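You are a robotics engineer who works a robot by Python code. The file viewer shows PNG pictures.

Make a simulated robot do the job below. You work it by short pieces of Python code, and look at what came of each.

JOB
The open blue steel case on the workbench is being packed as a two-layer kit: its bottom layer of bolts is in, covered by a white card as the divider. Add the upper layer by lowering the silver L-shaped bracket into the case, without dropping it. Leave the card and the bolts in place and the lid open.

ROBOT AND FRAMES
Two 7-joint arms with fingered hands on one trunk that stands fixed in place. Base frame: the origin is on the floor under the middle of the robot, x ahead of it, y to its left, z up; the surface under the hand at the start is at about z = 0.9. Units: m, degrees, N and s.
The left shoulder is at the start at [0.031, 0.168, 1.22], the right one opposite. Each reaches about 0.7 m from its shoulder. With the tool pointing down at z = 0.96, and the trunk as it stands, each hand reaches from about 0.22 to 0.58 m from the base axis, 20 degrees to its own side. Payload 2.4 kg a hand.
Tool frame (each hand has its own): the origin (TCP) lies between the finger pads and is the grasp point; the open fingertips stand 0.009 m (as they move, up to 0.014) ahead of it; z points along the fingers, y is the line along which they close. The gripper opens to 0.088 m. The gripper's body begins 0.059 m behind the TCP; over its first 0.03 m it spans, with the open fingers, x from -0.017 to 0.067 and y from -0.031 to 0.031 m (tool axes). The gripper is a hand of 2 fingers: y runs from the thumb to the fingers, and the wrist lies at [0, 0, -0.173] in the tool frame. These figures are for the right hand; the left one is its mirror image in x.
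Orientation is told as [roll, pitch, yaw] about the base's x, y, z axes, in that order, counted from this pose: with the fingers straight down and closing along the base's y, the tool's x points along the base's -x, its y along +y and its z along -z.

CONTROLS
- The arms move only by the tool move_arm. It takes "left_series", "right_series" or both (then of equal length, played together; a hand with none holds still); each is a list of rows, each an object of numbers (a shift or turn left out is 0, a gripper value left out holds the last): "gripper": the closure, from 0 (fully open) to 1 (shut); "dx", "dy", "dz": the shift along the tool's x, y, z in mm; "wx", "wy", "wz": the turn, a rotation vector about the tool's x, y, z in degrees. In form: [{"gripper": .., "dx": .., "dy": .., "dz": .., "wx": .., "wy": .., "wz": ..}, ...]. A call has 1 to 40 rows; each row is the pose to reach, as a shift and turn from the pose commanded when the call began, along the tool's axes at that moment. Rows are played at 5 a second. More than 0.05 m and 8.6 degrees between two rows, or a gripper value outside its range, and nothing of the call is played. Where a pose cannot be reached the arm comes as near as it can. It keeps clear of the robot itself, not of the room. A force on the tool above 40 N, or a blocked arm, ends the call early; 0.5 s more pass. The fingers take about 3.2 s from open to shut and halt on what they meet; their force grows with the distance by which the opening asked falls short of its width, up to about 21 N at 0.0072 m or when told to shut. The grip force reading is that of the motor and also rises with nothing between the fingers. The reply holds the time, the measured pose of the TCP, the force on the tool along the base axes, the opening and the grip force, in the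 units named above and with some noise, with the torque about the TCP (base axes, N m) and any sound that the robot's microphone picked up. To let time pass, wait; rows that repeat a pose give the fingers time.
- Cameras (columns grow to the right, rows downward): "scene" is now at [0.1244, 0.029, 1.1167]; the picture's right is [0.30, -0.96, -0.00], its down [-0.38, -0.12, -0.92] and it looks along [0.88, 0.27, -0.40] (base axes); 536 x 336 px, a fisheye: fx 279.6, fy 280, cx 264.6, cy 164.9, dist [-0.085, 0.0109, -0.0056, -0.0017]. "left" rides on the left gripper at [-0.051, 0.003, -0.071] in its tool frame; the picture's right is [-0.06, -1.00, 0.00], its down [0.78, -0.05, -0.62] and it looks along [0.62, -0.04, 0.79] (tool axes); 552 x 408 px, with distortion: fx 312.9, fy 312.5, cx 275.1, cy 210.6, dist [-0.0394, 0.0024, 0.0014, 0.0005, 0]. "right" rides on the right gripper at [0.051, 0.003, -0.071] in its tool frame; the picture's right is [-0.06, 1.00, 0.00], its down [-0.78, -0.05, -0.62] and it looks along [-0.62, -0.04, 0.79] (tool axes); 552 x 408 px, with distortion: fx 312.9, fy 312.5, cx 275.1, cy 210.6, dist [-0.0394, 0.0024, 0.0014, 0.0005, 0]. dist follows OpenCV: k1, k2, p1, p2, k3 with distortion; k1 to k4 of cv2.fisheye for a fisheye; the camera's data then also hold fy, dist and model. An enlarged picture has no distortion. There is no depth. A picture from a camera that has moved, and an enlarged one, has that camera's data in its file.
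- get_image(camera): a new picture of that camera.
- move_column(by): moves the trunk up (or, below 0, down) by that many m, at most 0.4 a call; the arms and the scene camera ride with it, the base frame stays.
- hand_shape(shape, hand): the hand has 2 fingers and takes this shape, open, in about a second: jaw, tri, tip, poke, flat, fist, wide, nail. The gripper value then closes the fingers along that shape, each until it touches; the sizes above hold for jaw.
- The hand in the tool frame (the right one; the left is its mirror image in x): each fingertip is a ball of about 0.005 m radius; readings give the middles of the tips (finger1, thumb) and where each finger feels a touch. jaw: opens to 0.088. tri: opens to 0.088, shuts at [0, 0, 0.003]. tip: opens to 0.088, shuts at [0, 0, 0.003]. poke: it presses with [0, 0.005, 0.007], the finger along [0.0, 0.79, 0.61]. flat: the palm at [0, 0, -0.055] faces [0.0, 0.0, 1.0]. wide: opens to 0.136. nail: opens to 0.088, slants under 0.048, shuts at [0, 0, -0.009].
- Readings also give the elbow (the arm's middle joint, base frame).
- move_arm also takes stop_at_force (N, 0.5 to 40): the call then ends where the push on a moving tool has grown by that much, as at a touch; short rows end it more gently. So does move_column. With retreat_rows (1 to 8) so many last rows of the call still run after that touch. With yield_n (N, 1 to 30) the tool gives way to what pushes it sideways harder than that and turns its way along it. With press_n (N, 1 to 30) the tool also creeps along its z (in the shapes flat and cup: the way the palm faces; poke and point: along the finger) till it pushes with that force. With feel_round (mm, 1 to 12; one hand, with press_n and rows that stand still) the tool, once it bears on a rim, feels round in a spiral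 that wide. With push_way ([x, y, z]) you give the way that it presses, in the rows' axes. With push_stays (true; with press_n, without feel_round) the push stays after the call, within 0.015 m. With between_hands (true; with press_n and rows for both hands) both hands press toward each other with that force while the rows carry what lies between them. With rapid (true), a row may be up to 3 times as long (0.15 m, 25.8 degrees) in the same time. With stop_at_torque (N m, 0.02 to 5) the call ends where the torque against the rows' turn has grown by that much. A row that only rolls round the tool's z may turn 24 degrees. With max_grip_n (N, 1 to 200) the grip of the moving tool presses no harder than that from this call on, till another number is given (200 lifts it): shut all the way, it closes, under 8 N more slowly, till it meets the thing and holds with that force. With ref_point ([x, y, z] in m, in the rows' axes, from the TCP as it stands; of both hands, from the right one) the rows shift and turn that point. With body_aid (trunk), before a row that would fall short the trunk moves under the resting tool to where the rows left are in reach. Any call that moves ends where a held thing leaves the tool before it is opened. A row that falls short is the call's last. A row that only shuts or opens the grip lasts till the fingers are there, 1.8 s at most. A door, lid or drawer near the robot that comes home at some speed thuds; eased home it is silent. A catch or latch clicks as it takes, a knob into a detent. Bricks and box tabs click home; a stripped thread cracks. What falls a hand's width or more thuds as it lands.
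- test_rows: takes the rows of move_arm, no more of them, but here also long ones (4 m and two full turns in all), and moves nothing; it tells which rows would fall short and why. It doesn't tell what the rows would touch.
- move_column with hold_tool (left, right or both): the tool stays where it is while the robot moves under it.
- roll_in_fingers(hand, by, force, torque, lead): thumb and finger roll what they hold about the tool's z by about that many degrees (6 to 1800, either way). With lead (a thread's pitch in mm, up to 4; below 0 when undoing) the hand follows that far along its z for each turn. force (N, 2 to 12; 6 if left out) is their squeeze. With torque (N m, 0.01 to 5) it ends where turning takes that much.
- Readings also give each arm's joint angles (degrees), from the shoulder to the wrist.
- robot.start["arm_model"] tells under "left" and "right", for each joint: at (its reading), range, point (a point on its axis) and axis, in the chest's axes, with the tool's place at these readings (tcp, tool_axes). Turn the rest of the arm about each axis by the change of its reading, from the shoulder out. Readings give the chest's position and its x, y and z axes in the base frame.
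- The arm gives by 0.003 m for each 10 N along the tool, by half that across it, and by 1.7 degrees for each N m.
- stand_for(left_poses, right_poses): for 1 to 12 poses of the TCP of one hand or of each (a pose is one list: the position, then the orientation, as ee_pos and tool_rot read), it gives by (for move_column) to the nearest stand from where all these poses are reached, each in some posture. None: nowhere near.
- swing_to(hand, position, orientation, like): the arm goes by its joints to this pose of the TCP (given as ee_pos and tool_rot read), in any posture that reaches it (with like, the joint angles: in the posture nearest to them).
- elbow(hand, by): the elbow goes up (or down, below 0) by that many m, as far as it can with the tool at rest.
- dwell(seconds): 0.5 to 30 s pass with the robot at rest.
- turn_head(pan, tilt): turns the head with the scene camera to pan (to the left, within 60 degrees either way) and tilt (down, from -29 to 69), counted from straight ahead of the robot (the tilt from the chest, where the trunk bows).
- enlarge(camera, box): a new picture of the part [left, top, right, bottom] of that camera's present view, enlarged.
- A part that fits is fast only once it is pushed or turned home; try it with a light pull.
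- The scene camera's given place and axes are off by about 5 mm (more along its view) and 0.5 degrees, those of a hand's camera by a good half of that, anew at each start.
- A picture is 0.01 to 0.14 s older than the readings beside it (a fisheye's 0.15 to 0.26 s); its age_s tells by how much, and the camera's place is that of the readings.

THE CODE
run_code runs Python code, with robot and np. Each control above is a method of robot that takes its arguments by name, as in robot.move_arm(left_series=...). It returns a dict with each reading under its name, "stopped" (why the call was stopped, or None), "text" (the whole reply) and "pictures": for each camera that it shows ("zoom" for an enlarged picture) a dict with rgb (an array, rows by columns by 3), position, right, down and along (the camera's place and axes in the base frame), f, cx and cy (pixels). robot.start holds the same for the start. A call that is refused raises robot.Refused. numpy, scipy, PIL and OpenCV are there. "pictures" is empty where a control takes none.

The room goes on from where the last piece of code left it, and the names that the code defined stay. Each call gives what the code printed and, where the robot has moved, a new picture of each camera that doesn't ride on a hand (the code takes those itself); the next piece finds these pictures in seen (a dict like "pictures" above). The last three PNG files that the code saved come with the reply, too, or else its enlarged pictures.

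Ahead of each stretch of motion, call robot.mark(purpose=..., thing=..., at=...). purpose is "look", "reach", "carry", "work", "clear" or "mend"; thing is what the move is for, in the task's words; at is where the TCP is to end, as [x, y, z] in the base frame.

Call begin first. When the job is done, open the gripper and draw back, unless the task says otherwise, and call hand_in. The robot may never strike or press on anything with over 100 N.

Request:
begin()

```text
The code runs in /workdir/runs/start0.
time_s: 0.0
left_ee_pos: [0.3921, 0.2451, 1.2163]
left_tool_rot: [0.0, 0.1, 0.0]
left_wrist_force: [-0.4, 0.2, 0.2]
left_ft_torque: [-0.02, 0.0, 0.0]
left_opening: 0.088
left_gripper_force: 0.1
left_shape: jaw
left_fingertips: [[-0.0002, 0.0495, 0.0027], [0.0008, -0.0501, 0.0038]]
left_joint angles: [110.1, 54.0, -78.3, 91.2, -78.3, 115.3, -49.1]
left_elbow: [0.2015, 0.3702, 1.2784]
right_ee_pos: [0.3893, -0.1171, 1.2193]
right_tool_rot: [-0.1, 0.0, 0.1]
right_wrist_force: [-0.3, -0.2, -0.3]
right_ft_torque: [-0.01, -0.02, -0.01]
right_opening: 0.0877
right_gripper_force: 0.0
right_shape: jaw
right_fingertips: [[0.0, 0.0497, 0.0041], [-0.0006, -0.0481, 0.0031]]
right_joint angles: [105.6, 35.7, -71.2, 93.5, 103.3, -115.2, -27.5]
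right_elbow: [0.257, -0.3027, 1.2804]
trunk travel left (down, up): [-0.449, 0.401]
chest position: [0.0154, 0.0004, 1.2205]
chest axes: [[0.9988, 0.0004, -0.0484], [-0.0004, 1.0, -0.0005], [0.0484, 0.0005, 0.9988]]
head pan, tilt: [17.2, 23.2]
at 0 s; pictures: scene
```

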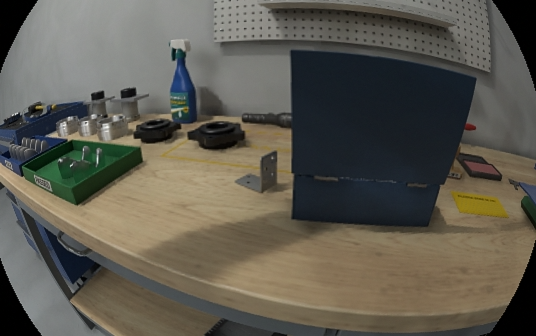

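```python
from PIL import Image
import json
print({k:(v if k not in('pictures','text') else None) for k,v in robot.start.items()})
def save(p,name):
    Image.fromarray(p['rgb']).save(name)
def info(p):
    return {k:v for k,v in p.items() if k!='rgb'}
S=robot.start['pictures']['scene']
print(info(S))
L=robot.get_image(camera='left')['pictures']['left']
R=robot.get_image(camera='right')['pictures']['right']
print(info(L));print(info(R))
Image.fromarray(L['rgb']).resize((1104,816),Image.LANCZOS).save('L0.png')
Image.fromarray(R['rgb']).resize((1104,816),Image.LANCZOS).save('R0.png')
Image.fromarray(S['rgb']).resize((1608,1008),Image.LANCZOS).save('S0.png')
```

```text
{'stopped': None, 'text': None, 'time_s': 0.0, 'left_ee_pos': [0.3921, 0.2451, 1.2163], 'left_tool_rot': [0.0, 0.1, 0.0], 'left_wrist_force': [-0.4, 0.2, 0.2], 'left_ft_torque': [-0.02, 0.0, 0.0], 'left_opening': 0.088, 'left_gripper_force': 0.1, 'left_shape': 'jaw', 'left_fingertips': [[-0.0002, 0.0495, 0.0027], [0.0008, -0.0501, 0.0038]], 'left_joint angles': [110.1, 54.0, -78.3, 91.2, -78.3, 115.3, -49.1], 'left_elbow': [0.2015, 0.3702, 1.2784], 'right_ee_pos': [0.3893, -0.1171, 1.2193], 'right_tool_rot': [-0.1, 0.0, 0.1], 'right_wrist_force': [-0.3, -0.2, -0.3], 'right_ft_torque': [-0.01, -0.02, -0.01], 'right_opening': 0.0877, 'right_gripper_force': 0.0, 'right_shape': 'jaw', 'right_fingertips': [[0.0, 0.0497, 0.0041], [-0.0006, -0.0481, 0.0031]], 'right_joint angles': [105.6, 35.7, -71.2, 93.5, 103.3, -115.2, -27.5], 'right_elbow': [0.257, -0.3027, 1.2804], 'trunk travel left (down, up)': [-0.449, 0.401], 'chest position': [0.0154, 0.0004, 1.2205], 'chest axes': [[0.9988, 0.0004, -0.0484], [-0.0004, 1.0, -0.0005], [0.0484, 0.0005, 0.9988]], 'head pan, tilt': [17.2, 23.2], 'pictures': None, 'arm_model':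 {'left': {'at': [110.12, 53.98, -78.29, 91.17, -78.25, 115.26, -49.11], 'range': [[-66.0, 170.0], [-23.0, 147.0], [-147.0, 147.0], [2.0, 144.0], [-164.0, 164.0], [-115.0, 115.0], [-172.0, 172.0]], 'point': [[0.0156, 0.1031, 0.0003], [0.0156, 0.1672, 0.0003], [0.0604, 0.2328, 0.0169], [0.1832, 0.37, 0.0685], [0.2515, 0.3446, 0.1112], [0.3636, 0.2441, 0.1894], [0.3665, 0.2441, 0.1345]], 'axis': [[0.0, -1.0, -0.0005], [-0.3474, -0.0005, 0.9377], [-0.5514, -0.8087, -0.2047], [0.4941, -0.1189, -0.8612], [-0.6608, 0.5924, -0.4609], [0.6538, 0.7559, 0.0343], [-0.0514, -0.0008, 0.9987]], 'slides': [False, False, False, False, False, False, False], 'tcp': [0.3725, 0.2442, 0.0165], 'tool_axes': [[-0.9987, 0.0001, -0.0514], [0.0001, 1.0, 0.0008], [0.0514, 0.0008, -0.9987]]}, 'right': {'at': [105.64, 35.67, -71.2, 93.55, 103.28, -115.22, -27.46], 'range': [[-66.0, 170.0], [-23.0, 147.0], [-147.0, 147.0], [2.0, 144.0], [-164.0, 164.0], [-115.0, 115.0], [-172.0, 172.0]], 'point': [[0.0156, -0.1043, 0.0002], [0.0156, -0.1684, 0.0002], [0.079, -0.2158, 0.0181], [0.2391, -0.305, 0.0727], [0.2927, -0.2556, 0.1153], [0.3596, -0.1192, 0.1911], [0.3624, -0.1192, 0.1361]], 'axis': [[0.0, -1.0, -0.0005], [0.2731, 0.0005, -0.962], [0.7815, -0.5833, 0.2215], [-0.4393, -0.2623, 0.8592], [0.3938, 0.8034, 0.4466], [0.8867, -0.46, 0.0457], [0.0513, -0.0003, -0.9987]], 'slides': [False, False, False, False, False, False, False], 'tcp': [0.3685, -0.1192, 0.0182], 'tool_axes': [[-0.9987, -0.0013, -0.0513], [-0.0012, 1.0, -0.0004], [0.0513, -0.0003, -0.9987]]}}}
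{'position': array([0.1244, 0.029 , 1.1167]), 'right': array([ 2.959e-01, -9.552e-01, -6.000e-04]), 'down': array([-0.3796, -0.117 , -0.9177]), 'along': array([ 0.8766,  0.2718, -0.3972]), 'f': 279.6, 'cx': 264.6, 'cy': 164.9, 'fy': 280.0, 'dist': array([-0.085 ,  0.0109, -0.0056, -0.0017]), 'model': 'fisheye', 'age_s': 0.184}
{'position': array([0.4433, 0.2484, 1.2873]), 'right': array([ 6.230e-02, -9.981e-01,  7.000e-04]), 'down': array([-0.784 , -0.0485,  0.6189]), 'along': array([-0.6177, -0.0391, -0.7855]), 'f': 312.9, 'cx': 275.1, 'cy': 210.6, 'fy': 312.5, 'dist': array([-0.0394,  0.0024,  0.0014,  0.0005,  0.    ]), 'model': 'radial', 'age_s': 0.113}
{'position': array([ 0.3392, -0.1153,  1.2905]), 'right': array([ 0.0603,  0.9982, -0.0027]), 'down': array([ 0.7851, -0.0457,  0.6177]), 'along': array([ 0.6165, -0.0393, -0.7865]), 'f': 312.9, 'cx': 275.1, 'cy': 210.6, 'fy': 312.5, 'dist': array([-0.0394,  0.0024,  0.0014,  0.0005,  0.    ]), 'model': 'radial', 'age_s': 0.098}
at 0 s; pictures: L0.png, R0.png, S0.png
```

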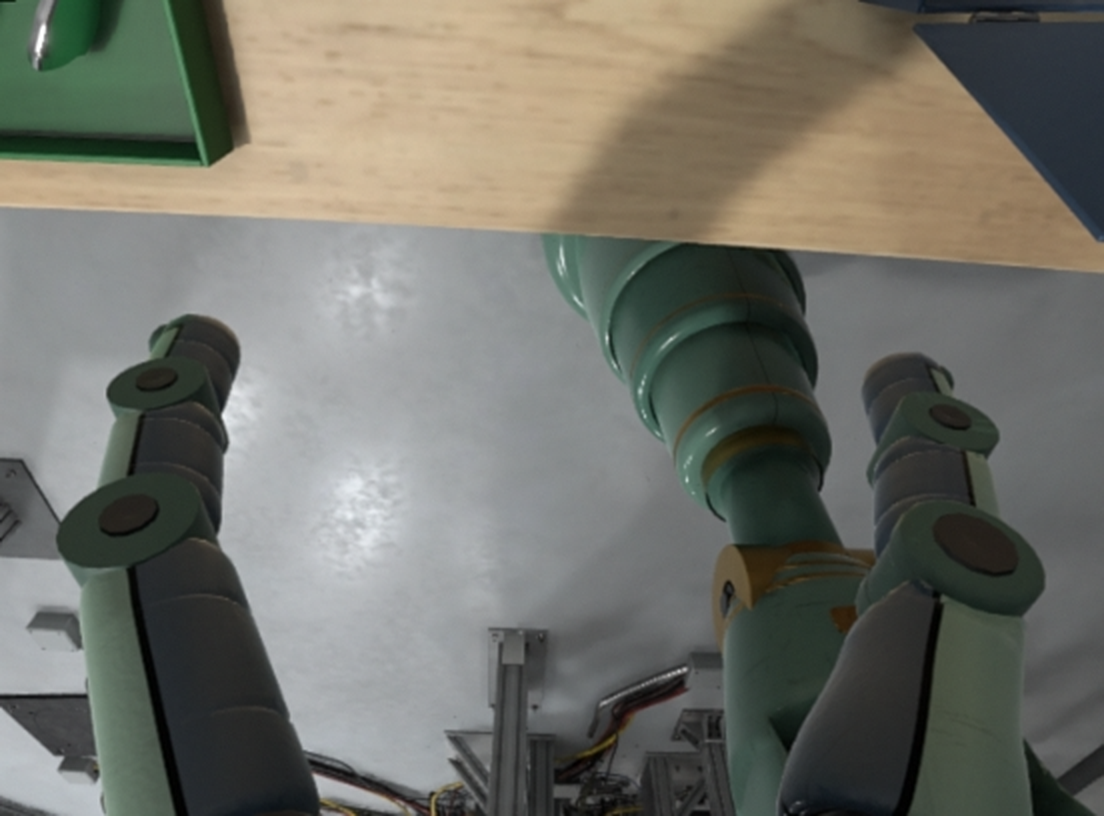

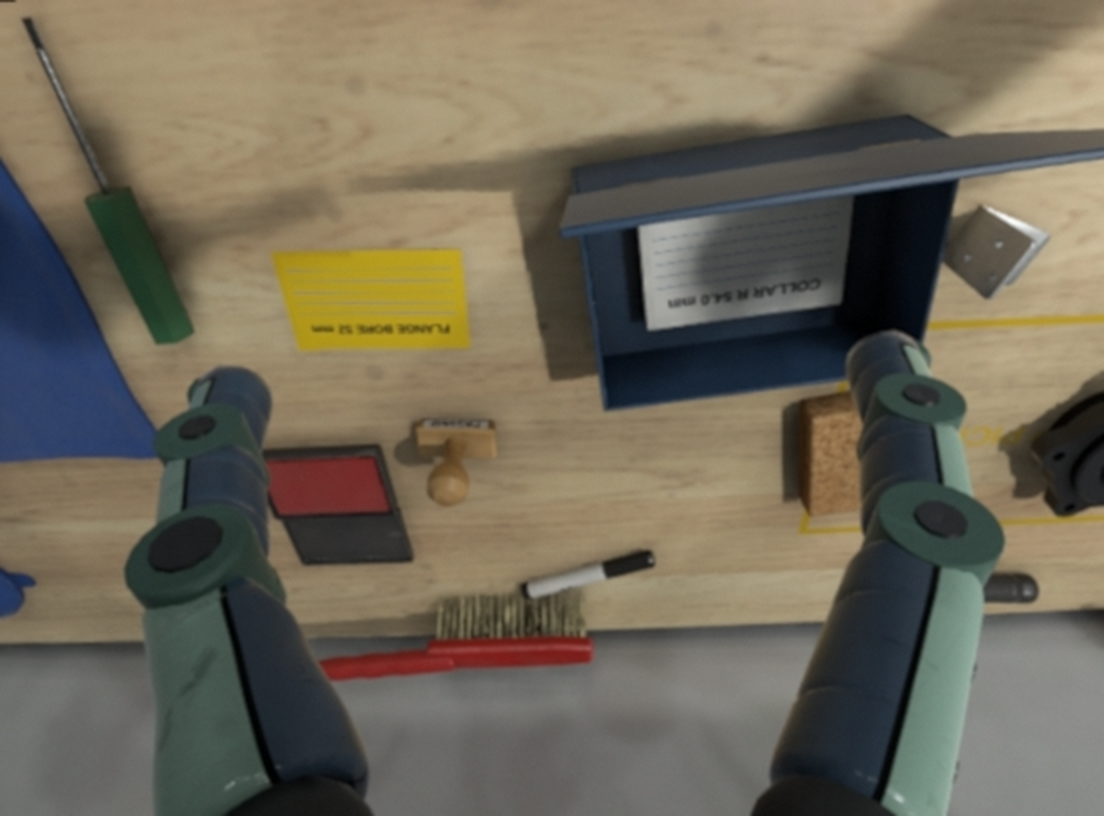

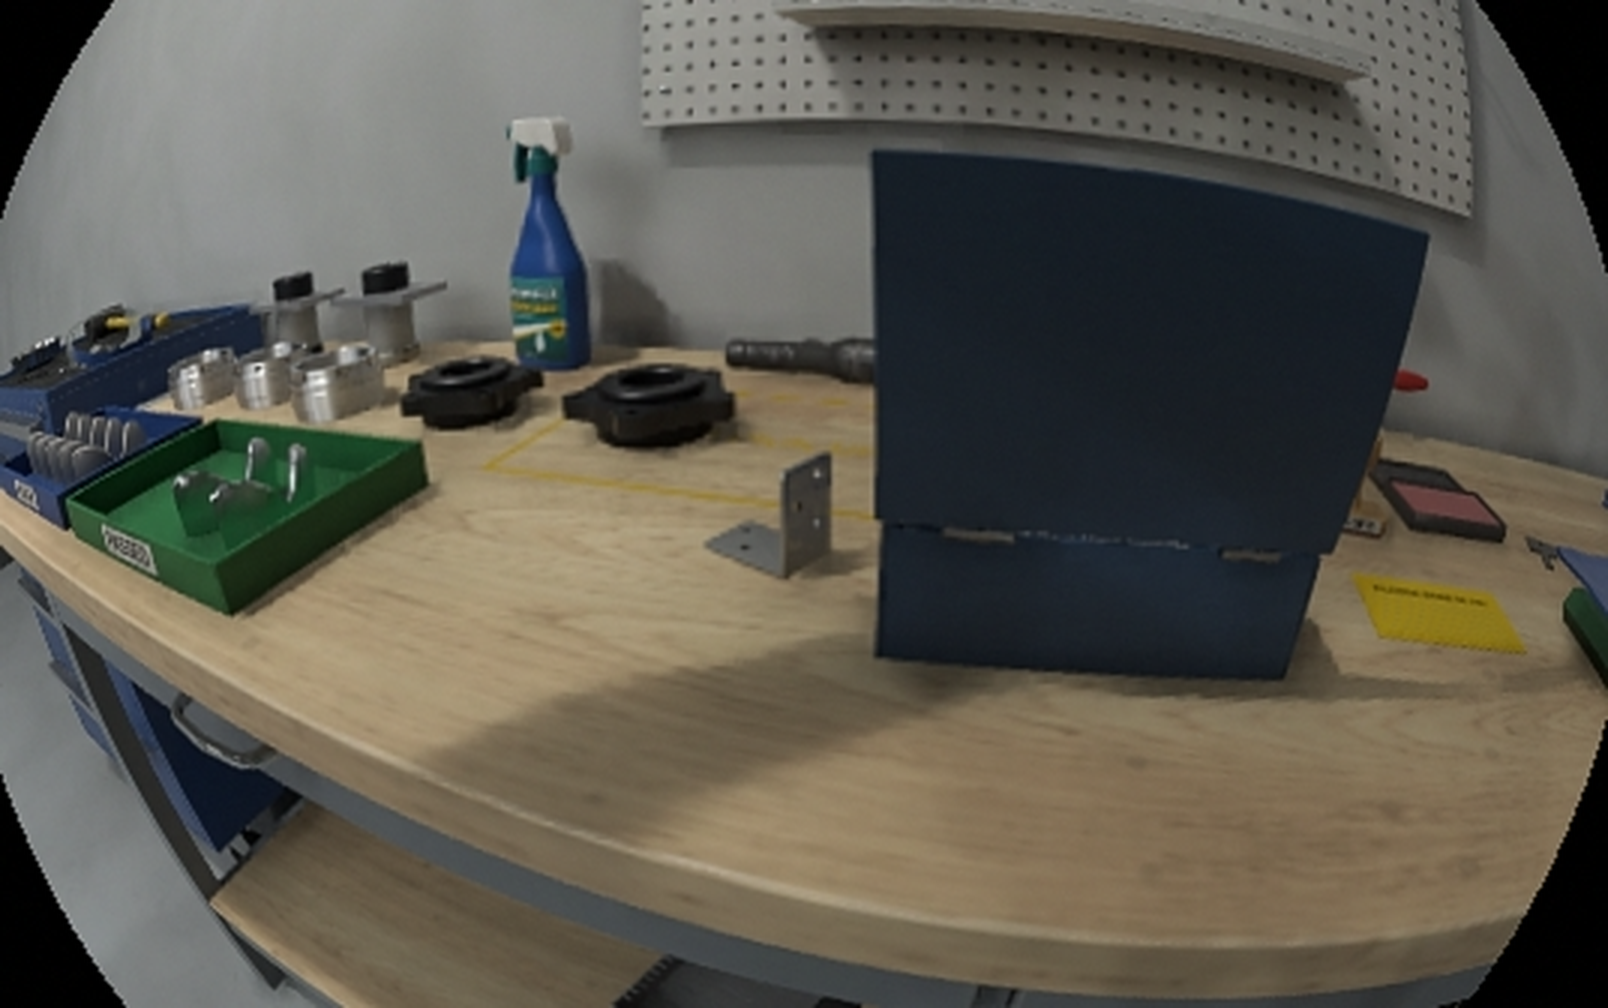

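```python
Z1=robot.enlarge(camera='scene',box=[220,135,300,205])['pictures']['zoom']
print(info(Z1),Z1['rgb'].shape)
Z2=robot.enlarge(camera='right',box=[455,85,540,165])['pictures']['zoom']
print(info(Z2),Z2['rgb'].shape)
Z3=robot.enlarge(camera='right',box=[265,40,552,220])['pictures']['zoom']
print(info(Z3),Z3['rgb'].shape)
save(Z1,'Z1.png');save(Z2,'Z2.png');save(Z3,'Z3.png')
```

```text
{'position': array([0.1244, 0.029 , 1.1167]), 'right': array([ 2.959e-01, -9.552e-01, -6.000e-04]), 'down': array([-0.3796, -0.117 , -0.9177]), 'along': array([ 0.8766,  0.2718, -0.3972]), 'f': 1841.7, 'cx': 298.8, 'cy': 233.0, 'age_s': 0.184} (536, 536, 3)
{'position': array([ 0.3392, -0.1153,  1.2905]), 'right': array([ 0.0603,  0.9982, -0.0027]), 'down': array([ 0.7851, -0.0457,  0.6177]), 'along': array([ 0.6165, -0.0393, -0.7865]), 'f': 1524.3, 'cx': -836.9, 'cy': 637.1, 'age_s': 0.098} (411, 552, 3)
{'position': array([ 0.3392, -0.1153,  1.2905]), 'right': array([ 0.0603,  0.9982, -0.0027]), 'down': array([ 0.7851, -0.0457,  0.6177]), 'along': array([ 0.6165, -0.0393, -0.7865]), 'f': 576.3, 'cx': 18.8, 'cy': 361.8, 'age_s': 0.098} (411, 552, 3)
at 0 s; pictures: Z1.png, Z2.png, Z3.png
```

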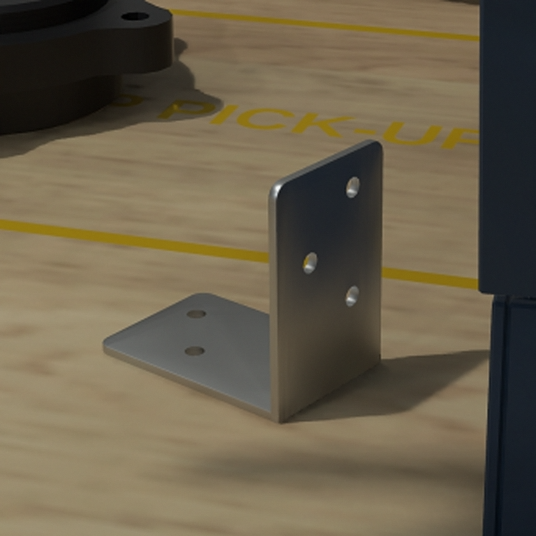

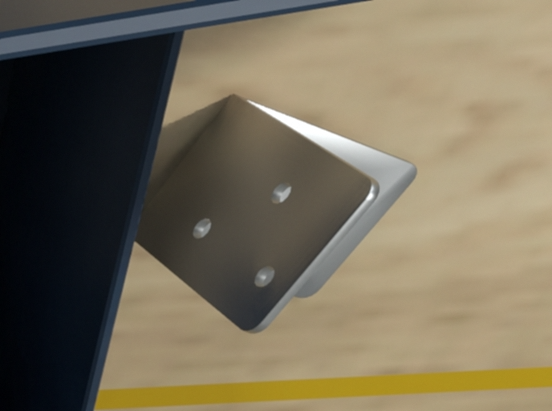

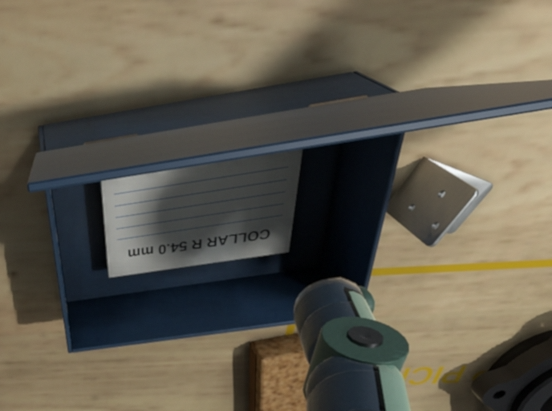

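```python
import cv2
def ray(p,u,v):
    f=p['f'];fy=p.get('fy',f)
    K=np.array([[f,0,p['cx']],[0,fy,p['cy']],[0,0,1.]])
    pt=np.array([[[u,v]]],float)
    if p.get('model')=='fisheye':
        x,y=cv2.fisheye.undistortPoints(pt,K,np.array(p['dist'],float))[0,0]
    elif p.get('dist') is not None:
        x,y=cv2.undistortPoints(pt,K,np.array(p['dist'],float))[0,0]
    else:
        x,y=(u-p['cx'])/f,(v-p['cy'])/fy
    d=np.array(p['right'])*x+np.array(p['down'])*y+np.array(p['along'])
    return np.array(p['position'],float),d/np.linalg.norm(d)
def onz(p,u,v,z):
    o,d=ray(p,u,v); return o+d*(z-o[2])/d[2]
def tri(*obs):
    A=np.zeros((3,3));b=np.zeros(3);rs=[]
    for p,u,v in obs:
        o,d=ray(p,u,v);M=np.eye(3)-np.outer(d,d);A+=M;b+=M@o;rs.append((o,M))
    X=np.linalg.solve(A,b)
    return X.round(4),[round(float(np.linalg.norm(M@(X-o))),4) for o,M in rs]
def proj(p,X):
    d=np.array(X,float)-np.array(p['position'])
    c=np.array([d@p['right'],d@p['down'],d@p['along']])
    f=p['f'];fy=p.get('fy',f)
    K=np.array([[f,0,p['cx']],[0,fy,p['cy']],[0,0,1.]])
    if p.get('model')=='fisheye':
        return cv2.fisheye.projectPoints(c.reshape(1,1,3),np.zeros(3),np.zeros(3),K,np.array(p['dist'],float))[0][0,0]
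    D=np.array(p['dist'],float) if p.get('dist') is not None else np.zeros(5)
    return cv2.projectPoints(c.reshape(1,1,3),np.zeros(3),np.zeros(3),K,D)[0][0,0]
print('holes')
print(tri((Z1,352.5,187),(Z2,264.5,276)))
print(tri((Z1,310,263),(Z2,281.5,193)))
print(tri((Z1,352.5,296),(Z2,202,228)))
print('near bottom corner',tri((Z1,280,422),(Z2,233,94)))
print('foot near corner',tri((Z1,102,347),(Z2,418,167)))
Z4=robot.enlarge(camera='scene',box=[280,40,485,235])['pictures']['zoom']
Z5=robot.enlarge(camera='right',box=[270,70,390,215])['pictures']['zoom']
Z6=robot.enlarge(camera='right',box=[400,45,552,205])['pictures']['zoom']
for n,z in (('Z4',Z4),('Z5',Z5),('Z6',Z6)):
    h,w=z['rgb'].shape[:2];print(n,w,h,info(z))
    Image.fromarray(z['rgb']).resize((w*2,h*2),Image.LANCZOS).save(n+'.png')
```

```text
holes
(array([0.5097, 0.1346, 0.9549]), [0.0009, 0.0009])
(array([0.4954, 0.1407, 0.9409]), [0.0008, 0.0008])
(array([0.5097, 0.1345, 0.9269]), [0.0007, 0.0007])
near bottom corner (array([0.4845, 0.1449, 0.9043]), [0.0006, 0.0006])
foot near corner (array([0.5062, 0.1989, 0.9053]), [0.0007, 0.0007])
Z4 536 536 {'position': array([0.1244, 0.029 , 1.1167]), 'right': array([ 2.959e-01, -9.552e-01, -6.000e-04]), 'down': array([-0.3796, -0.117 , -0.9177]), 'along': array([ 0.8766,  0.2718, -0.3972]), 'f': 428.8, 'cx': -23.9, 'cy': 347.3, 'age_s': 0.184}
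Z5 552 411 {'position': array([ 0.3392, -0.1153,  1.2905]), 'right': array([ 0.0603,  0.9982, -0.0027]), 'down': array([ 0.7851, -0.0457,  0.6177]), 'along': array([ 0.6165, -0.0393, -0.7865]), 'f': 872.0, 'cx': 120.8, 'cy': 398.3, 'age_s': 0.098}
Z6 552 411 {'position': array([ 0.3392, -0.1153,  1.2905]), 'right': array([ 0.0603,  0.9982, -0.0027]), 'down': array([ 0.7851, -0.0457,  0.6177]), 'along': array([ 0.6165, -0.0393, -0.7865]), 'f': 764.5, 'cx': -179.5, 'cy': 424.7, 'age_s': 0.098}
at 0 s; pictures: Z4.png, Z5.png, Z6.png
```

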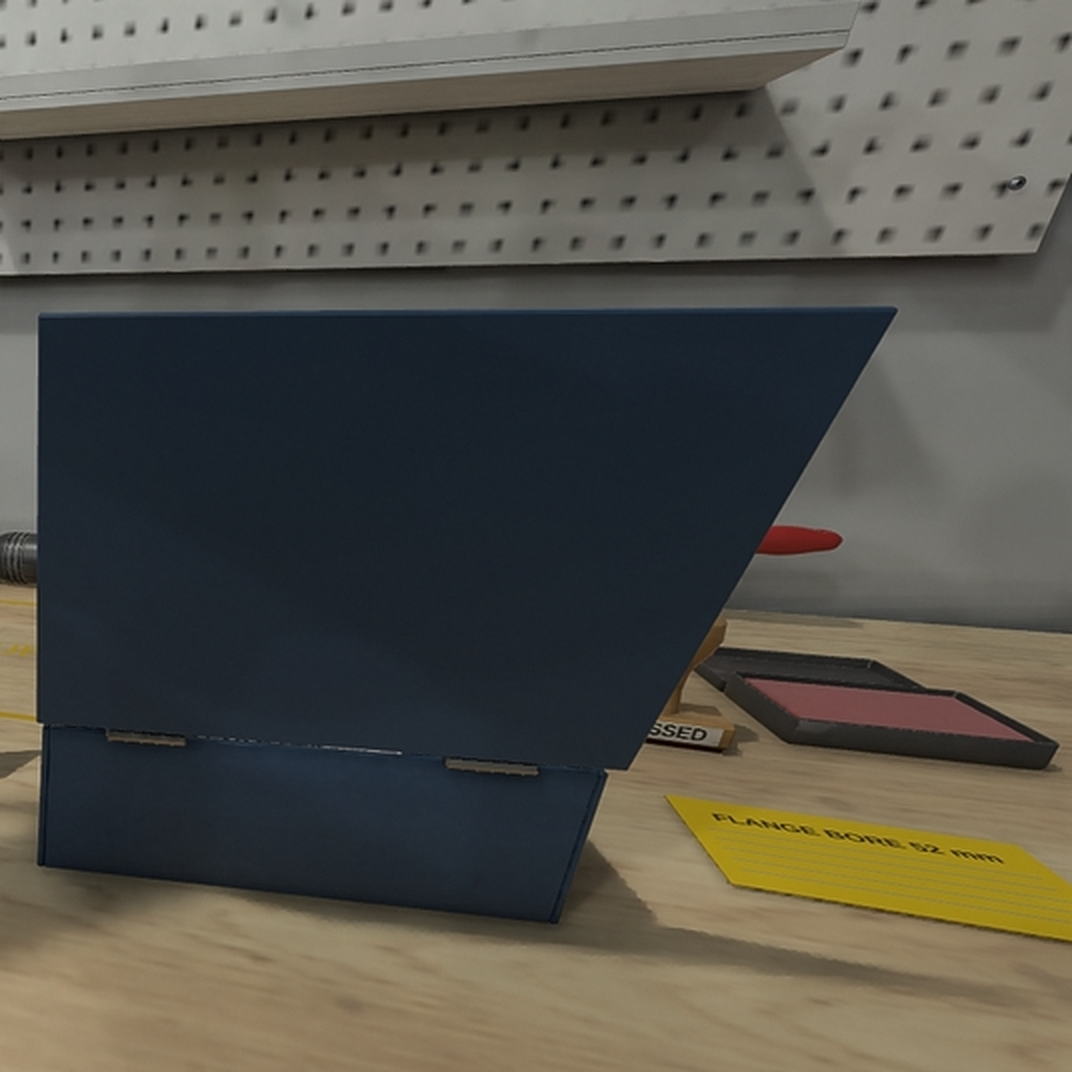

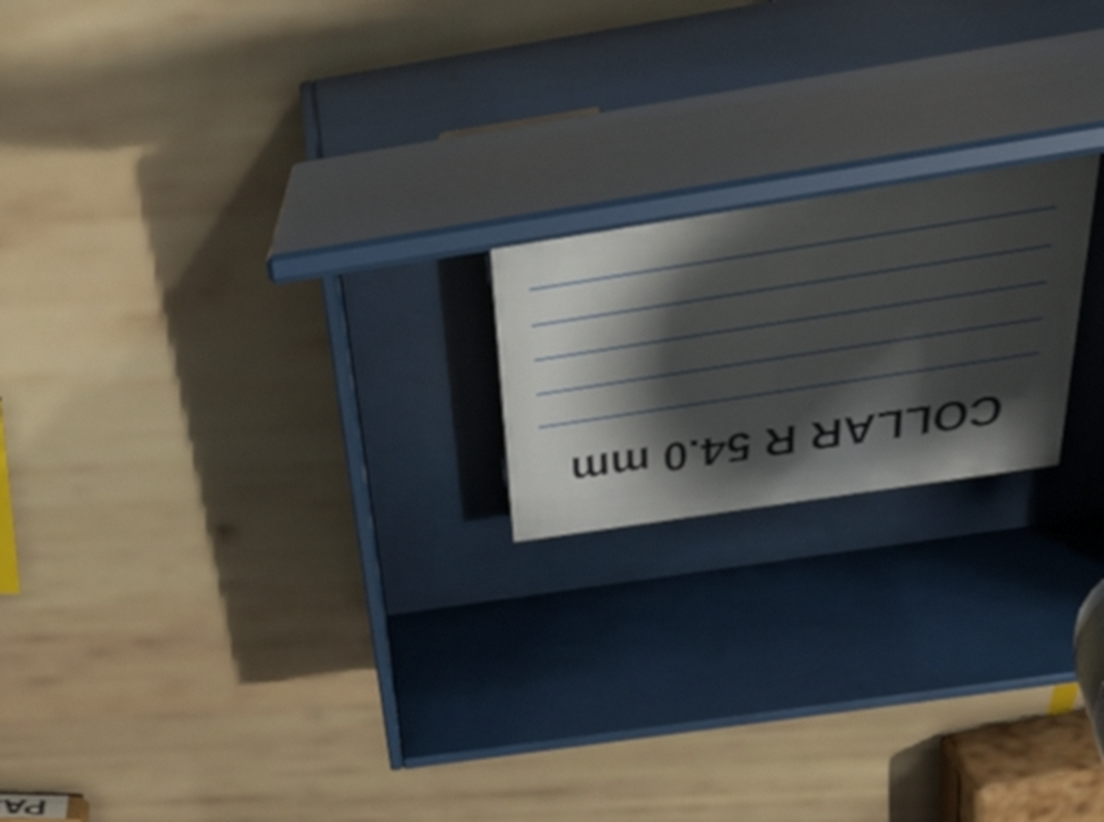

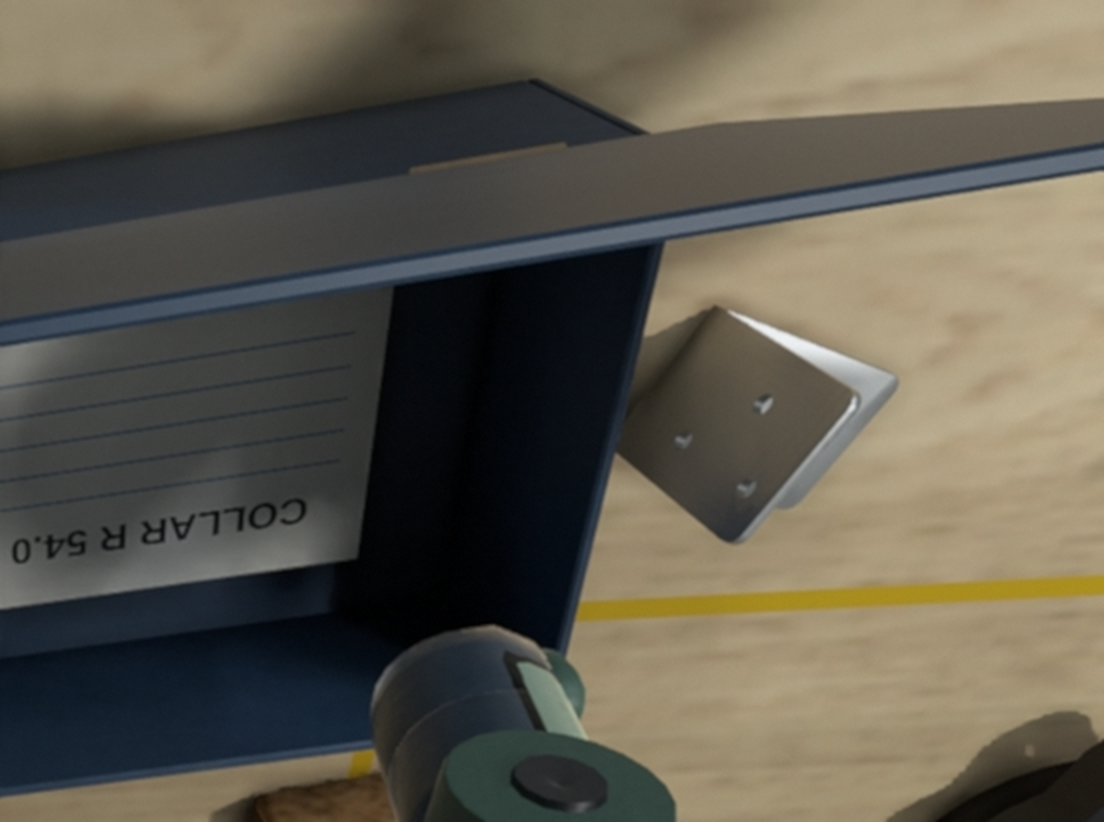

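```python
h=lambda p,u,v:(p,(u+.5)/2-.5,(v+.5)/2-.5)
print('case bottom near right',tri(h(Z4,557,923),h(Z5,302,83)))
print('case bottom near left',tri(h(Z4,38,865),h(Z6,535,78)))
print('lid top right',tri(h(Z4,896,308),h(Z5,268,262)))
print('lid bottom right',tri(h(Z4,626,770),h(Z5,294,163)))
print('lid bottom left',tri(h(Z4,37,722),h(Z6,720,124)),tri(h(Z4,37,722),h(Z6,720,124),h(L,914,27)))
print('hinge R',tri(h(Z4,537,770),h(Z5,440,134)),tri(h(Z4,446,765),h(Z5,598,108)))
print('hinge L',tri(h(Z4,186,741),h(Z6,410,169)),tri(h(Z4,106,736),h(Z6,566,143)))
for z in (1.12,1.13,1.14):print('lid top left',onz(*h(Z4,39,314),z))
for z in (0.97,0.975,0.98):
    print(z,'rim near right',onz(*h(Z4,607,773),z).round(4),'near left',onz(*h(Z4,43,725),z).round(4),'far right',onz(*h(Z5,391,769),z).round(4),'right mid',onz(*h(Z5,324,280),z).round(4),'far mid',onz(*h(Z6,370,748),z).round(4),'left',onz(*h(Z6,664,243),z).round(4),onz(*h(Z6,568,650),z).round(4))
for z in (0.907,0.915,0.92,0.925):
    print(z,'card',onz(*h(Z5,514,541),z).round(4),onz(*h(Z5,1059,464),z).round(4),onz(*h(Z5,491,250),z).round(4),onz(*h(Z5,1099,157),z).round(4))
print('floor far',onz(*h(Z5,390,614),0.907),onz(*h(Z5,1030,527),0.907))
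print('bracket', [onz(Z1,u,v,0.9035).round(4) for u,v in ((280,422),(381,361),(104,353))],[onz(Z1,u,v,0.906).round(4) for u,v in ((100,345),(198,290),(195,351),(197,314))])
print('top',tri((Z1,277,181),(Z2,380,183)),tri((Z1,383,137),(Z2,248,335)))
```

```text
case bottom near right (array([ 0.4482, -0.1116,  0.9064]), [0.0015, 0.0015])
case bottom near left (array([0.4292, 0.0848, 0.9039]), [0.0007, 0.0007])
lid top right (array([ 0.4044, -0.118 ,  1.1202]), [0.001, 0.001])
lid bottom right (array([ 0.4422, -0.1141,  0.976 ]), [0.0011, 0.0011])
lid bottom left (array([0.4232, 0.0866, 0.9738]), [0.0008, 0.0008]) (array([0.4245, 0.0875, 0.9725]), [0.0011, 0.0013, 0.0008])
hinge R (array([ 0.4398, -0.0876,  0.9728]), [0.0008, 0.0008]) (array([ 0.4377, -0.0592,  0.9712]), [0.0004, 0.0004])
hinge L (array([0.4286, 0.0303, 0.9714]), [0.0006, 0.0006]) (array([0.4259, 0.06  , 0.9704]), [0.0007, 0.0007])
lid top left [0.46077633 0.10023595 1.12      ]
lid top left [1.48009855 0.31610247 1.13      ]
lid top left [2.49942077 0.53196899 1.14      ]
0.97 rim near right [ 0.4501 -0.1136  0.97  ] near left [0.4301 0.0861 0.97  ] far right [ 0.5842 -0.0965  0.97  ] right mid [ 0.4669 -0.1083  0.97  ] far mid [0.5684 0.0546 0.97  ] left [0.4463 0.0852 0.97  ] [0.5422 0.0955 0.97  ]
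0.975 rim near right [ 0.439  -0.1087  0.975 ] near left [0.4197 0.0842 0.975 ] far right [ 0.5804 -0.0968  0.975 ] right mid [ 0.465  -0.1084  0.975 ] far mid [0.5649 0.0519 0.975 ] left [0.4446 0.082  0.975 ] [0.5391 0.0922 0.975 ]
0.98 rim near right [ 0.4279 -0.1039  0.98  ] near left [0.4093 0.0822 0.98  ] far right [ 0.5766 -0.0971  0.98  ] right mid [ 0.463  -0.1085  0.98  ] far mid [0.5613 0.0493 0.98  ] left [0.4429 0.0789 0.98  ] [0.5359 0.0889 0.98  ]
0.907 card [ 0.5623 -0.0615  0.907 ] [0.5487 0.0697 0.907 ] [ 0.4873 -0.0694  0.907 ] [0.4745 0.0616 0.907 ]
0.915 card [ 0.5577 -0.0627  0.915 ] [0.5443 0.0659 0.915 ] [ 0.4843 -0.0703  0.915 ] [0.4717 0.0579 0.915 ]
0.92 card [ 0.5548 -0.0634  0.92  ] [0.5416 0.0635 0.92  ] [ 0.4823 -0.0709  0.92  ] [0.4699 0.0556 0.92  ]
0.925 card [ 0.5519 -0.0641  0.925 ] [0.5389 0.061  0.925 ] [ 0.4804 -0.0715  0.925 ] [0.4682 0.0533 0.925 ]
floor far [ 0.58201713 -0.09271532  0.907     ] [0.56587887 0.06648655 0.907     ]
bracket [array([0.4865, 0.146 , 0.9035]), array([0.5237, 0.1312, 0.9035]), array([0.5073, 0.1994, 0.9035])] [array([0.5066, 0.2001, 0.906 ]), array([0.5446, 0.1877, 0.906 ]), array([0.5105, 0.176 , 0.906 ]), array([0.5306, 0.1828, 0.906 ])]
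top (array([0.4837, 0.1445, 0.9649]), [0.0013, 0.0013]) (array([0.5202, 0.13  , 0.964 ]), [0.0012, 0.0012])
at 0 s; pictures: none, as the robot has not moved
```

```python
from scipy.spatial.transform import Rotation as Rot, Slerp
from scipy.optimize import least_squares
R0=np.diag([-1.,1,-1])
def RM(rpy): return Rot.from_euler('xyz',rpy,degrees=True).as_matrix()@R0
def rows_from(p0,M0,poses):
    out=[]
    for p,M,g in poses:
        d=M0.T@(np.array(p)-p0)*1000; w=Rot.from_matrix(M0.T@M).as_rotvec(degrees=True)
        r=dict(dx=float(d[0]),dy=float(d[1]),dz=float(d[2]),wx=float(w[0]),wy=float(w[1]),wz=float(w[2]))
        if g is not None:r['gripper']=float(g)
        out.append(r)
    return out
p0=np.array(robot.start['left_ee_pos']);M0=RM(robot.start['left_tool_rot'])
for tilt in (0,-30,-45):
    poses=[([0.48,0.15,1.02],RM([0,tilt,-22]),None),([0.5035,0.139,0.945],RM([0,tilt,-22]),None),([0.5035,0.139,1.045],RM([0,tilt,-22]),None),([0.49,-0.005,1.045],RM([0,tilt,-84]),None),([0.49,-0.005,0.96],RM([0,tilt,-84]),None)]
    r=robot.test_rows(left_series=rows_from(p0,M0,poses));print(tilt,r['text'])
Z7=robot.enlarge(camera='right',box=[300,105,370,175])['pictures']['zoom']
Z8=robot.enlarge(camera='right',box=[380,90,460,175])['pictures']['zoom']
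for n,z in (('Z7',Z7),('Z8',Z8)):
    a=(255*(z['rgb']/255.)**0.5).astype(np.uint8)
    Image.fromarray(a).resize((1104,822),Image.LANCZOS).save(n+'.png')
```

```text
0 every row is in reach
left fingertips at the last pose, as now bent (base frame): [[0.539, 0.0, 0.959], [0.44, -0.01, 0.959]]
-30 every row is in reach
left fingertips at the last pose, as now bent (base frame): [[0.539, -0.002, 0.959], [0.44, -0.012, 0.959]]
-45 every row is in reach
left fingertips at the last pose, as now bent (base frame): [[0.539, -0.002, 0.96], [0.44, -0.013, 0.959]]
at 0 s; pictures: scene, Z7.png, Z8.png
```

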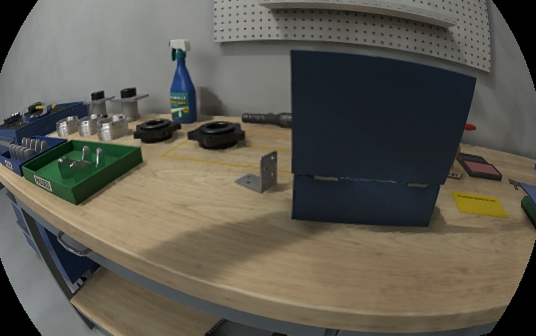

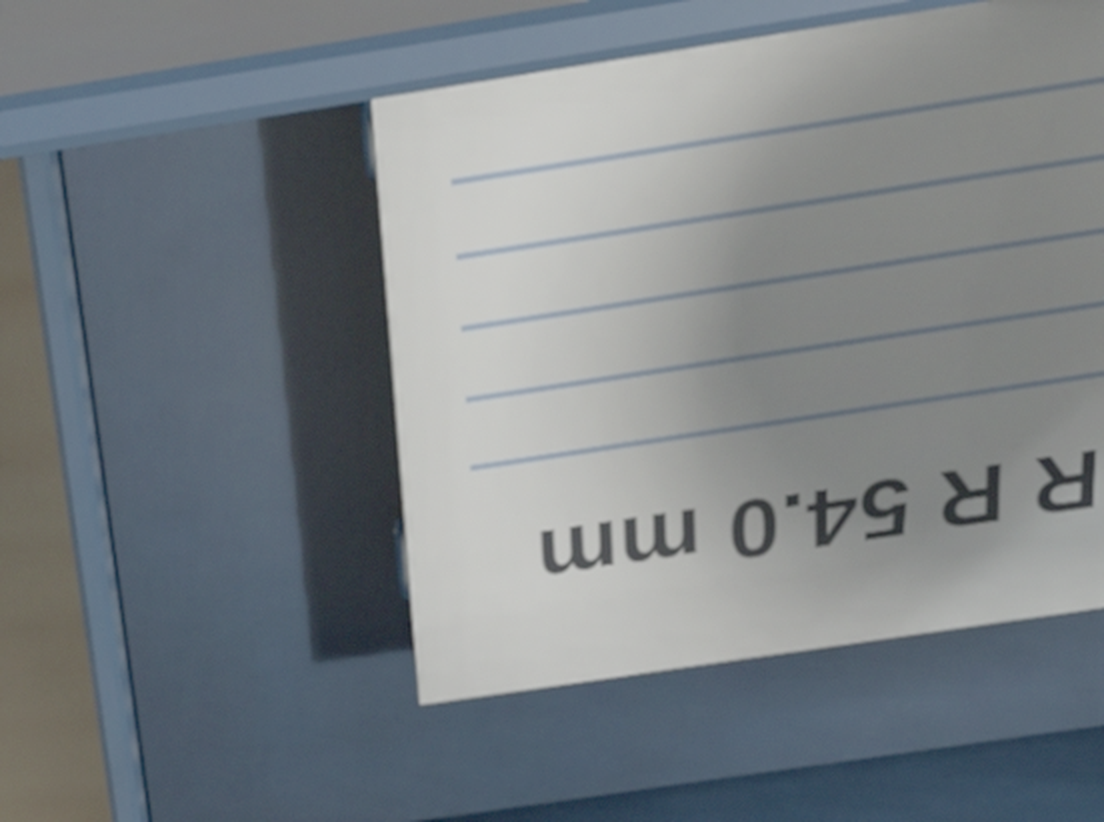

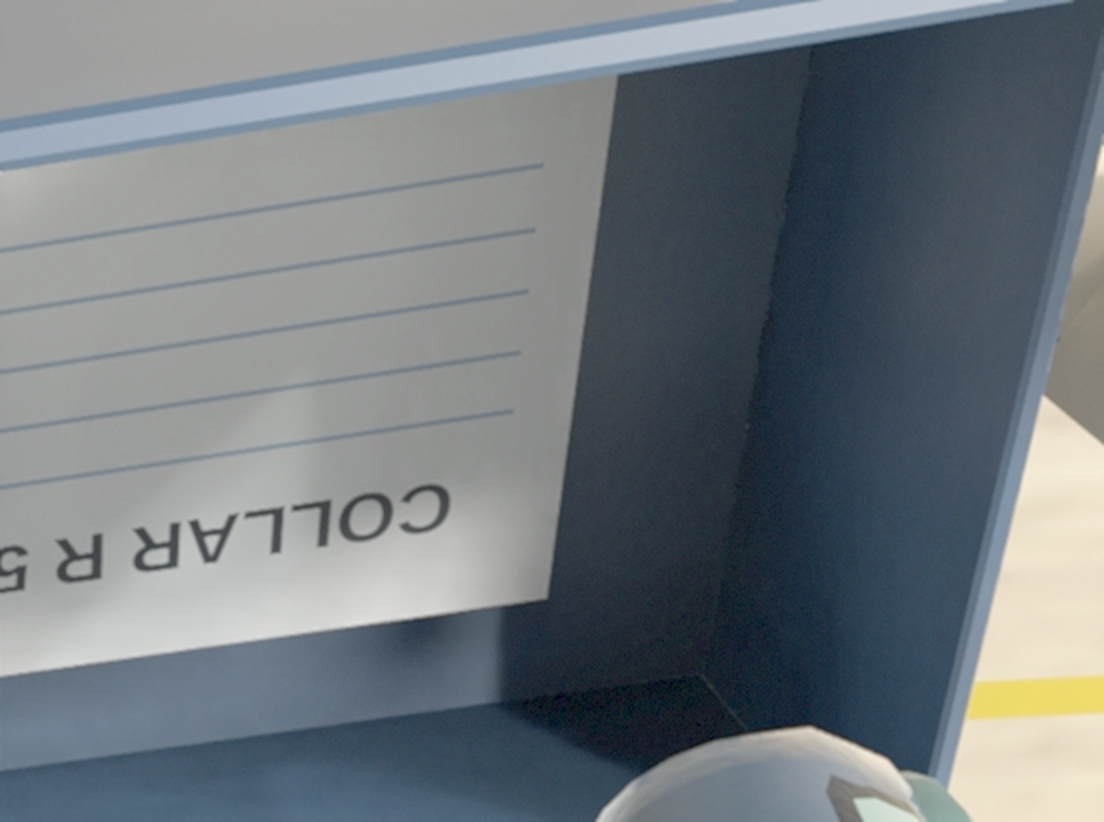

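```python
AM=robot.start['arm_model']['left']
def fk(q,st=robot.start):
    C=np.array(st['chest axes']).T;c=np.array(st['chest position'])
    T=np.eye(4);pts=[]
    for i in range(7):
        p=np.array(AM['point'][i]);a=np.array(AM['axis'][i]);a=a/np.linalg.norm(a)
        pts.append(c+C@(T[:3,:3]@p+T[:3,3]))
        Ri=Rot.from_rotvec(a*np.radians(q[i]-AM['at'][i])).as_matrix()
        Ti=np.eye(4);Ti[:3,:3]=Ri;Ti[:3,3]=p-Ri@p;T=T@Ti
    tcp=c+C@(T[:3,:3]@np.array(AM['tcp'])+T[:3,3])
    return np.array(pts),tcp,C@T[:3,:3]@np.array(AM['tool_axes']).T
q0=np.array(AM['at']);print(fk(q0))
def ik(p,M,q,st=robot.start,ez=None):
    def f(x):
        P,t,A=fk(x,st)
        e=[*(t-p)*1000,*Rot.from_matrix(A.T@M).as_rotvec(degrees=True)*3,*((x-q)*0.01)]
        if ez is not None:e.append((P[3,2]-ez)*100)
        return e
    return least_squares(f,q).x
lb=np.array([[0.4245,0.0875,0.973],[0.4422,-0.1141,0.975]]);lt=np.array([[0.386,0.084,1.12],[0.4044,-0.118,1.12]])
LID=np.array([(1-b)*((1-a)*lb[0]+a*lb[1])+b*((1-a)*lt[0]+a*lt[1]) for a in np.linspace(0,1,41) for b in np.linspace(0,1,31)])
def segd(a,b,P=LID):
    d=b-a;t=np.clip((P-a)@d/(d@d),0,1);return float(np.linalg.norm(P-a-t[:,None]*d,axis=1).min())
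for tilt in (0,-30,-45,-55):
    q=q0.copy();print('tilt',tilt)
    W=[(p0,[0,0,0]),([0.47,0.152,1.0],[0,tilt,-22]),([0.5035,0.139,0.945],[0,tilt,-22]),([0.5035,0.139,1.045],[0,tilt,-22]),([0.5,0.07,1.05],[0,tilt,-53]),([0.487,-0.005,1.045],[0,tilt,-84]),([0.487,-0.005,0.96],[0,tilt,-84])]
    for (a,ra),(b,rb) in zip(W[:-1],W[1:]):
        for s in np.linspace(0,1,6)[1:]:
            q=ik((1-s)*np.array(a)+s*np.array(b),RM((1-s)*np.array(ra)+s*np.array(rb)),q)
        P,t,A=fk(q);print(b,q.round(0),'elbow',P[3].round(3),'wrist',P[5].round(3),'fore %.3f hand %.3f'%(segd(P[3],P[5]),segd(P[5],t)))
```

```text
(array([[0.03095456, 0.10350639, 1.21999305],
       [0.03092892, 0.16760639, 1.219961  ],
       [0.07645236, 0.23323261, 1.23433996],
       [0.20154756, 0.37050753, 1.27986592],
       [0.27184244, 0.3451562 , 1.31922166],
       [0.387633  , 0.24474014, 1.39195243],
       [0.38787236, 0.24471385, 1.33697795]]), array([0.38815392, 0.24475725, 1.2188291 ]), array([[-9.99989360e-01, -2.61400000e-04,  3.00092000e-03],
       [-3.25180000e-04,  1.00000044e+00,  3.21210000e-04],
       [-3.00129000e-03,  2.94200000e-04, -9.99989720e-01]]))
tilt 0
[0.47, 0.152, 1.0] [ 86.  35. -89.  77. -95.  86. -70.] elbow [0.267 0.299 1.192] wrist [0.47  0.152 1.173] fore 0.118 hand 0.082
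[0.5035, 0.139, 0.945] [ 80.  24. -90.  56. -97.  80. -79.] elbow [0.284 0.251 1.166] wrist [0.503 0.139 1.118] fore 0.103 hand 0.094
[0.5035, 0.139, 1.045] [ 91.  26. -87.  62. -92.  91. -76.] elbow [0.285 0.263 1.214] wrist [0.503 0.139 1.218] fore 0.143 hand 0.108
[0.5, 0.07, 1.05] [  92.   17.  -87.   59.  -92.   92. -100.] elbow [0.298 0.219 1.217] wrist [0.5   0.07  1.223] fore 0.115 hand 0.091
[0.487, -0.005, 1.045] [  91.    5.  -88.   54.  -92.   91. -125.] elbow [0.303 0.165 1.215] wrist [ 0.487 -0.005  1.218] fore 0.097 hand 0.070
[0.487, -0.005, 0.96] [  82.    3.  -92.   49.  -96.   82. -127.] elbow [0.298 0.156 1.172] wrist [ 0.487 -0.005  1.133] fore 0.033 hand 0.054
tilt -30
[0.47, 0.152, 1.0] [  80.   52.  -87.  103. -117.   59.  -55.] elbow [0.215 0.363 1.179] wrist [0.39  0.184 1.15 ] fore 0.105 hand 0.082
[0.5035, 0.139, 0.945] [  74.   43.  -89.   88. -119.   51.  -58.] elbow [0.238 0.33  1.153] wrist [0.423 0.171 1.095] fore 0.092 hand 0.084
[0.5035, 0.139, 1.045] [  85.   46.  -85.   95. -110.   64.  -60.] elbow [0.239 0.341 1.196] wrist [0.423 0.171 1.195] fore 0.121 hand 0.103
[0.5, 0.07, 1.05] [ 85.  37. -82.  86. -94.  63. -95.] elbow [0.262 0.308 1.191] wrist [0.448 0.139 1.2  ] fore 0.115 hand 0.088
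[0.487, -0.005, 1.045] [  83.   22.  -79.   71.  -82.   70. -129.] elbow [0.289 0.245 1.183] wrist [0.478 0.081 1.195] fore 0.092 hand 0.070
[0.487, -0.005, 0.96] [  74.   20.  -82.   65.  -85.   62. -136.] elbow [0.282 0.235 1.142] wrist [0.478 0.081 1.11 ] fore 0.053 hand 0.054
tilt -45
[0.47, 0.152, 1.0] [  73.   57.  -86.  111. -136.   46.  -43.] elbow [0.19  0.381 1.165] wrist [0.357 0.198 1.122] fore 0.118 hand 0.082
[0.5035, 0.139, 0.945] [  68.   48.  -88.   96. -140.   39.  -44.] elbow [0.215 0.35  1.137] wrist [0.39  0.185 1.067] fore 0.100 hand 0.080
[0.5035, 0.139, 1.045] [  80.   52.  -85.  104. -126.   50.  -49.] elbow [0.215 0.364 1.183] wrist [0.39  0.185 1.167] fore 0.112 hand 0.095
[0.5, 0.07, 1.05] [ 81.  44. -83.  93. -94.  44. -97.] elbow [0.24  0.336 1.18 ] wrist [0.426 0.168 1.172] fore 0.107 hand 0.080
[0.487, -0.005, 1.045] [  78.   28.  -76.   74.  -72.   60. -138.] elbow [0.276 0.271 1.163] wrist [0.474 0.117 1.167] fore 0.092 hand 0.070
[0.487, -0.005, 0.96] [  69.   24.  -77.   66.  -73.   54. -149.] elbow [0.269 0.255 1.122] wrist [0.474 0.117 1.082] fore 0.070 hand 0.054
tilt -55
[0.47, 0.152, 1.0] [  65.   60.  -83.  113. -153.   39.  -33.] elbow [0.174 0.388 1.15 ] wrist [0.339 0.205 1.099] fore 0.131 hand 0.081
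[0.5035, 0.139, 0.945] [  61.   50.  -84.   98. -159.   32.  -32.] elbow [0.198 0.357 1.119] wrist [0.372 0.192 1.044] fore 0.111 hand 0.078
[0.5035, 0.139, 1.045] [  75.   55.  -84.  108. -141.   42.  -40.] elbow [0.201 0.374 1.17 ] wrist [0.372 0.192 1.144] fore 0.112 hand 0.092
[0.5, 0.07, 1.05] [  81.   48.  -88.   96.  -90.   29. -100.] elbow [0.229 0.349 1.179] wrist [0.415 0.183 1.149] fore 0.107 hand 0.076
[0.487, -0.005, 1.045] [  74.   30.  -75.   74.  -63.   53. -147.] elbow [0.267 0.281 1.149] wrist [0.472 0.136 1.144] fore 0.096 hand 0.070
[0.487, -0.005, 0.96] [  65.   26.  -75.   64.  -62.   51. -160.] elbow [0.26  0.261 1.108] wrist [0.472 0.136 1.059] fore 0.079 hand 0.054
at 0 s; pictures: none, as the robot has not moved
```

```python
ease=lambda s:s*s*(3-2*s)
G=np.array([0.5035,0.139,0.945]);rG=np.array([0,-45,-21.5]);MG=RM(rG)
pre=G-0.065*MG[:,2]
n=13;r0=np.array(robot.start['left_tool_rot'])
poses=[]
for i in range(1,n+1):
    s=ease(i/n);poses.append((p0+(pre-p0)*s,RM(r0+(rG-r0)*s),0.6*min(1,i/11)))
robot.mark(purpose='reach',thing='silver L-shaped bracket',at=G.tolist())
r=robot.move_arm(left_series=rows_from(p0,M0,poses));print(r['text'])
cp,cM=pre.copy(),MG.copy()
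L1=robot.get_image(camera='left')['pictures']['left'];print(info(L1))
Image.fromarray(L1['rgb']).resize((1104,816),Image.LANCZOS).save('L1.png')
R1=robot.get_image(camera='right')['pictures']['right']
Image.fromarray(R1['rgb']).resize((1104,816),Image.LANCZOS).save('R1.png')
```

```text
time_s: 3.5
left_ee_pos: [0.4605, 0.1563, 0.9938]
left_tool_rot: [0.3, -44.7, -21.7]
left_wrist_force: [-0.4, 0.1, 0.1]
left_ft_torque: [-0.01, 0.0, -0.03]
left_opening: 0.0354
left_gripper_force: 0.2
left_shape: jaw
left_fingertips: [[0.0006, 0.0231, 0.0032], [-0.0004, -0.0232, 0.0031]]
left_joint angles: [75.2, 59.4, -91.1, 113.7, -139.2, 45.2, -38.4]
left_elbow: [0.1852, 0.3838, 1.1739]
right_ee_pos: [0.3888, -0.1172, 1.2197]
right_tool_rot: [-0.1, 0.1, 0.1]
right_wrist_force: [-0.1, -0.3, 0.5]
right_ft_torque: [0.06, -0.01, -0.03]
right_opening: 0.0877
right_gripper_force: 0.1
right_shape: jaw
right_fingertips: [[0.0, 0.0497, 0.0041], [0.0002, -0.0495, 0.0032]]
right_joint angles: [105.6, 35.7, -71.2, 93.6, 103.3, -115.2, -27.4]
right_elbow: [0.257, -0.3027, 1.2804]
left joints allow a turn about the tool's z of: [180.0, -280.0]
trunk travel left (down, up): [-0.449, 0.401]
chest position: [0.0146, 0.0017, 1.2211]
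chest axes: [[0.9988, 0.0, -0.048], [0.0, 1.0, -0.0005], [0.048, 0.0005, 0.9988]]
head pan, tilt: [17.2, 23.2]
{'position': array([0.4486, 0.1622, 1.0786]), 'right': array([-0.3232, -0.9454,  0.0409]), 'down': array([-0.9417,  0.3171, -0.1124]), 'along': array([ 0.0933, -0.0749, -0.9928]), 'f': 312.9, 'cx': 275.1, 'cy': 210.6, 'fy': 312.5, 'dist': array([-0.0394,  0.0024,  0.0014,  0.0005,  0.    ]), 'model': 'radial', 'age_s': 0.087}
at 4 s; pictures: scene, L1.png, R1.png
```

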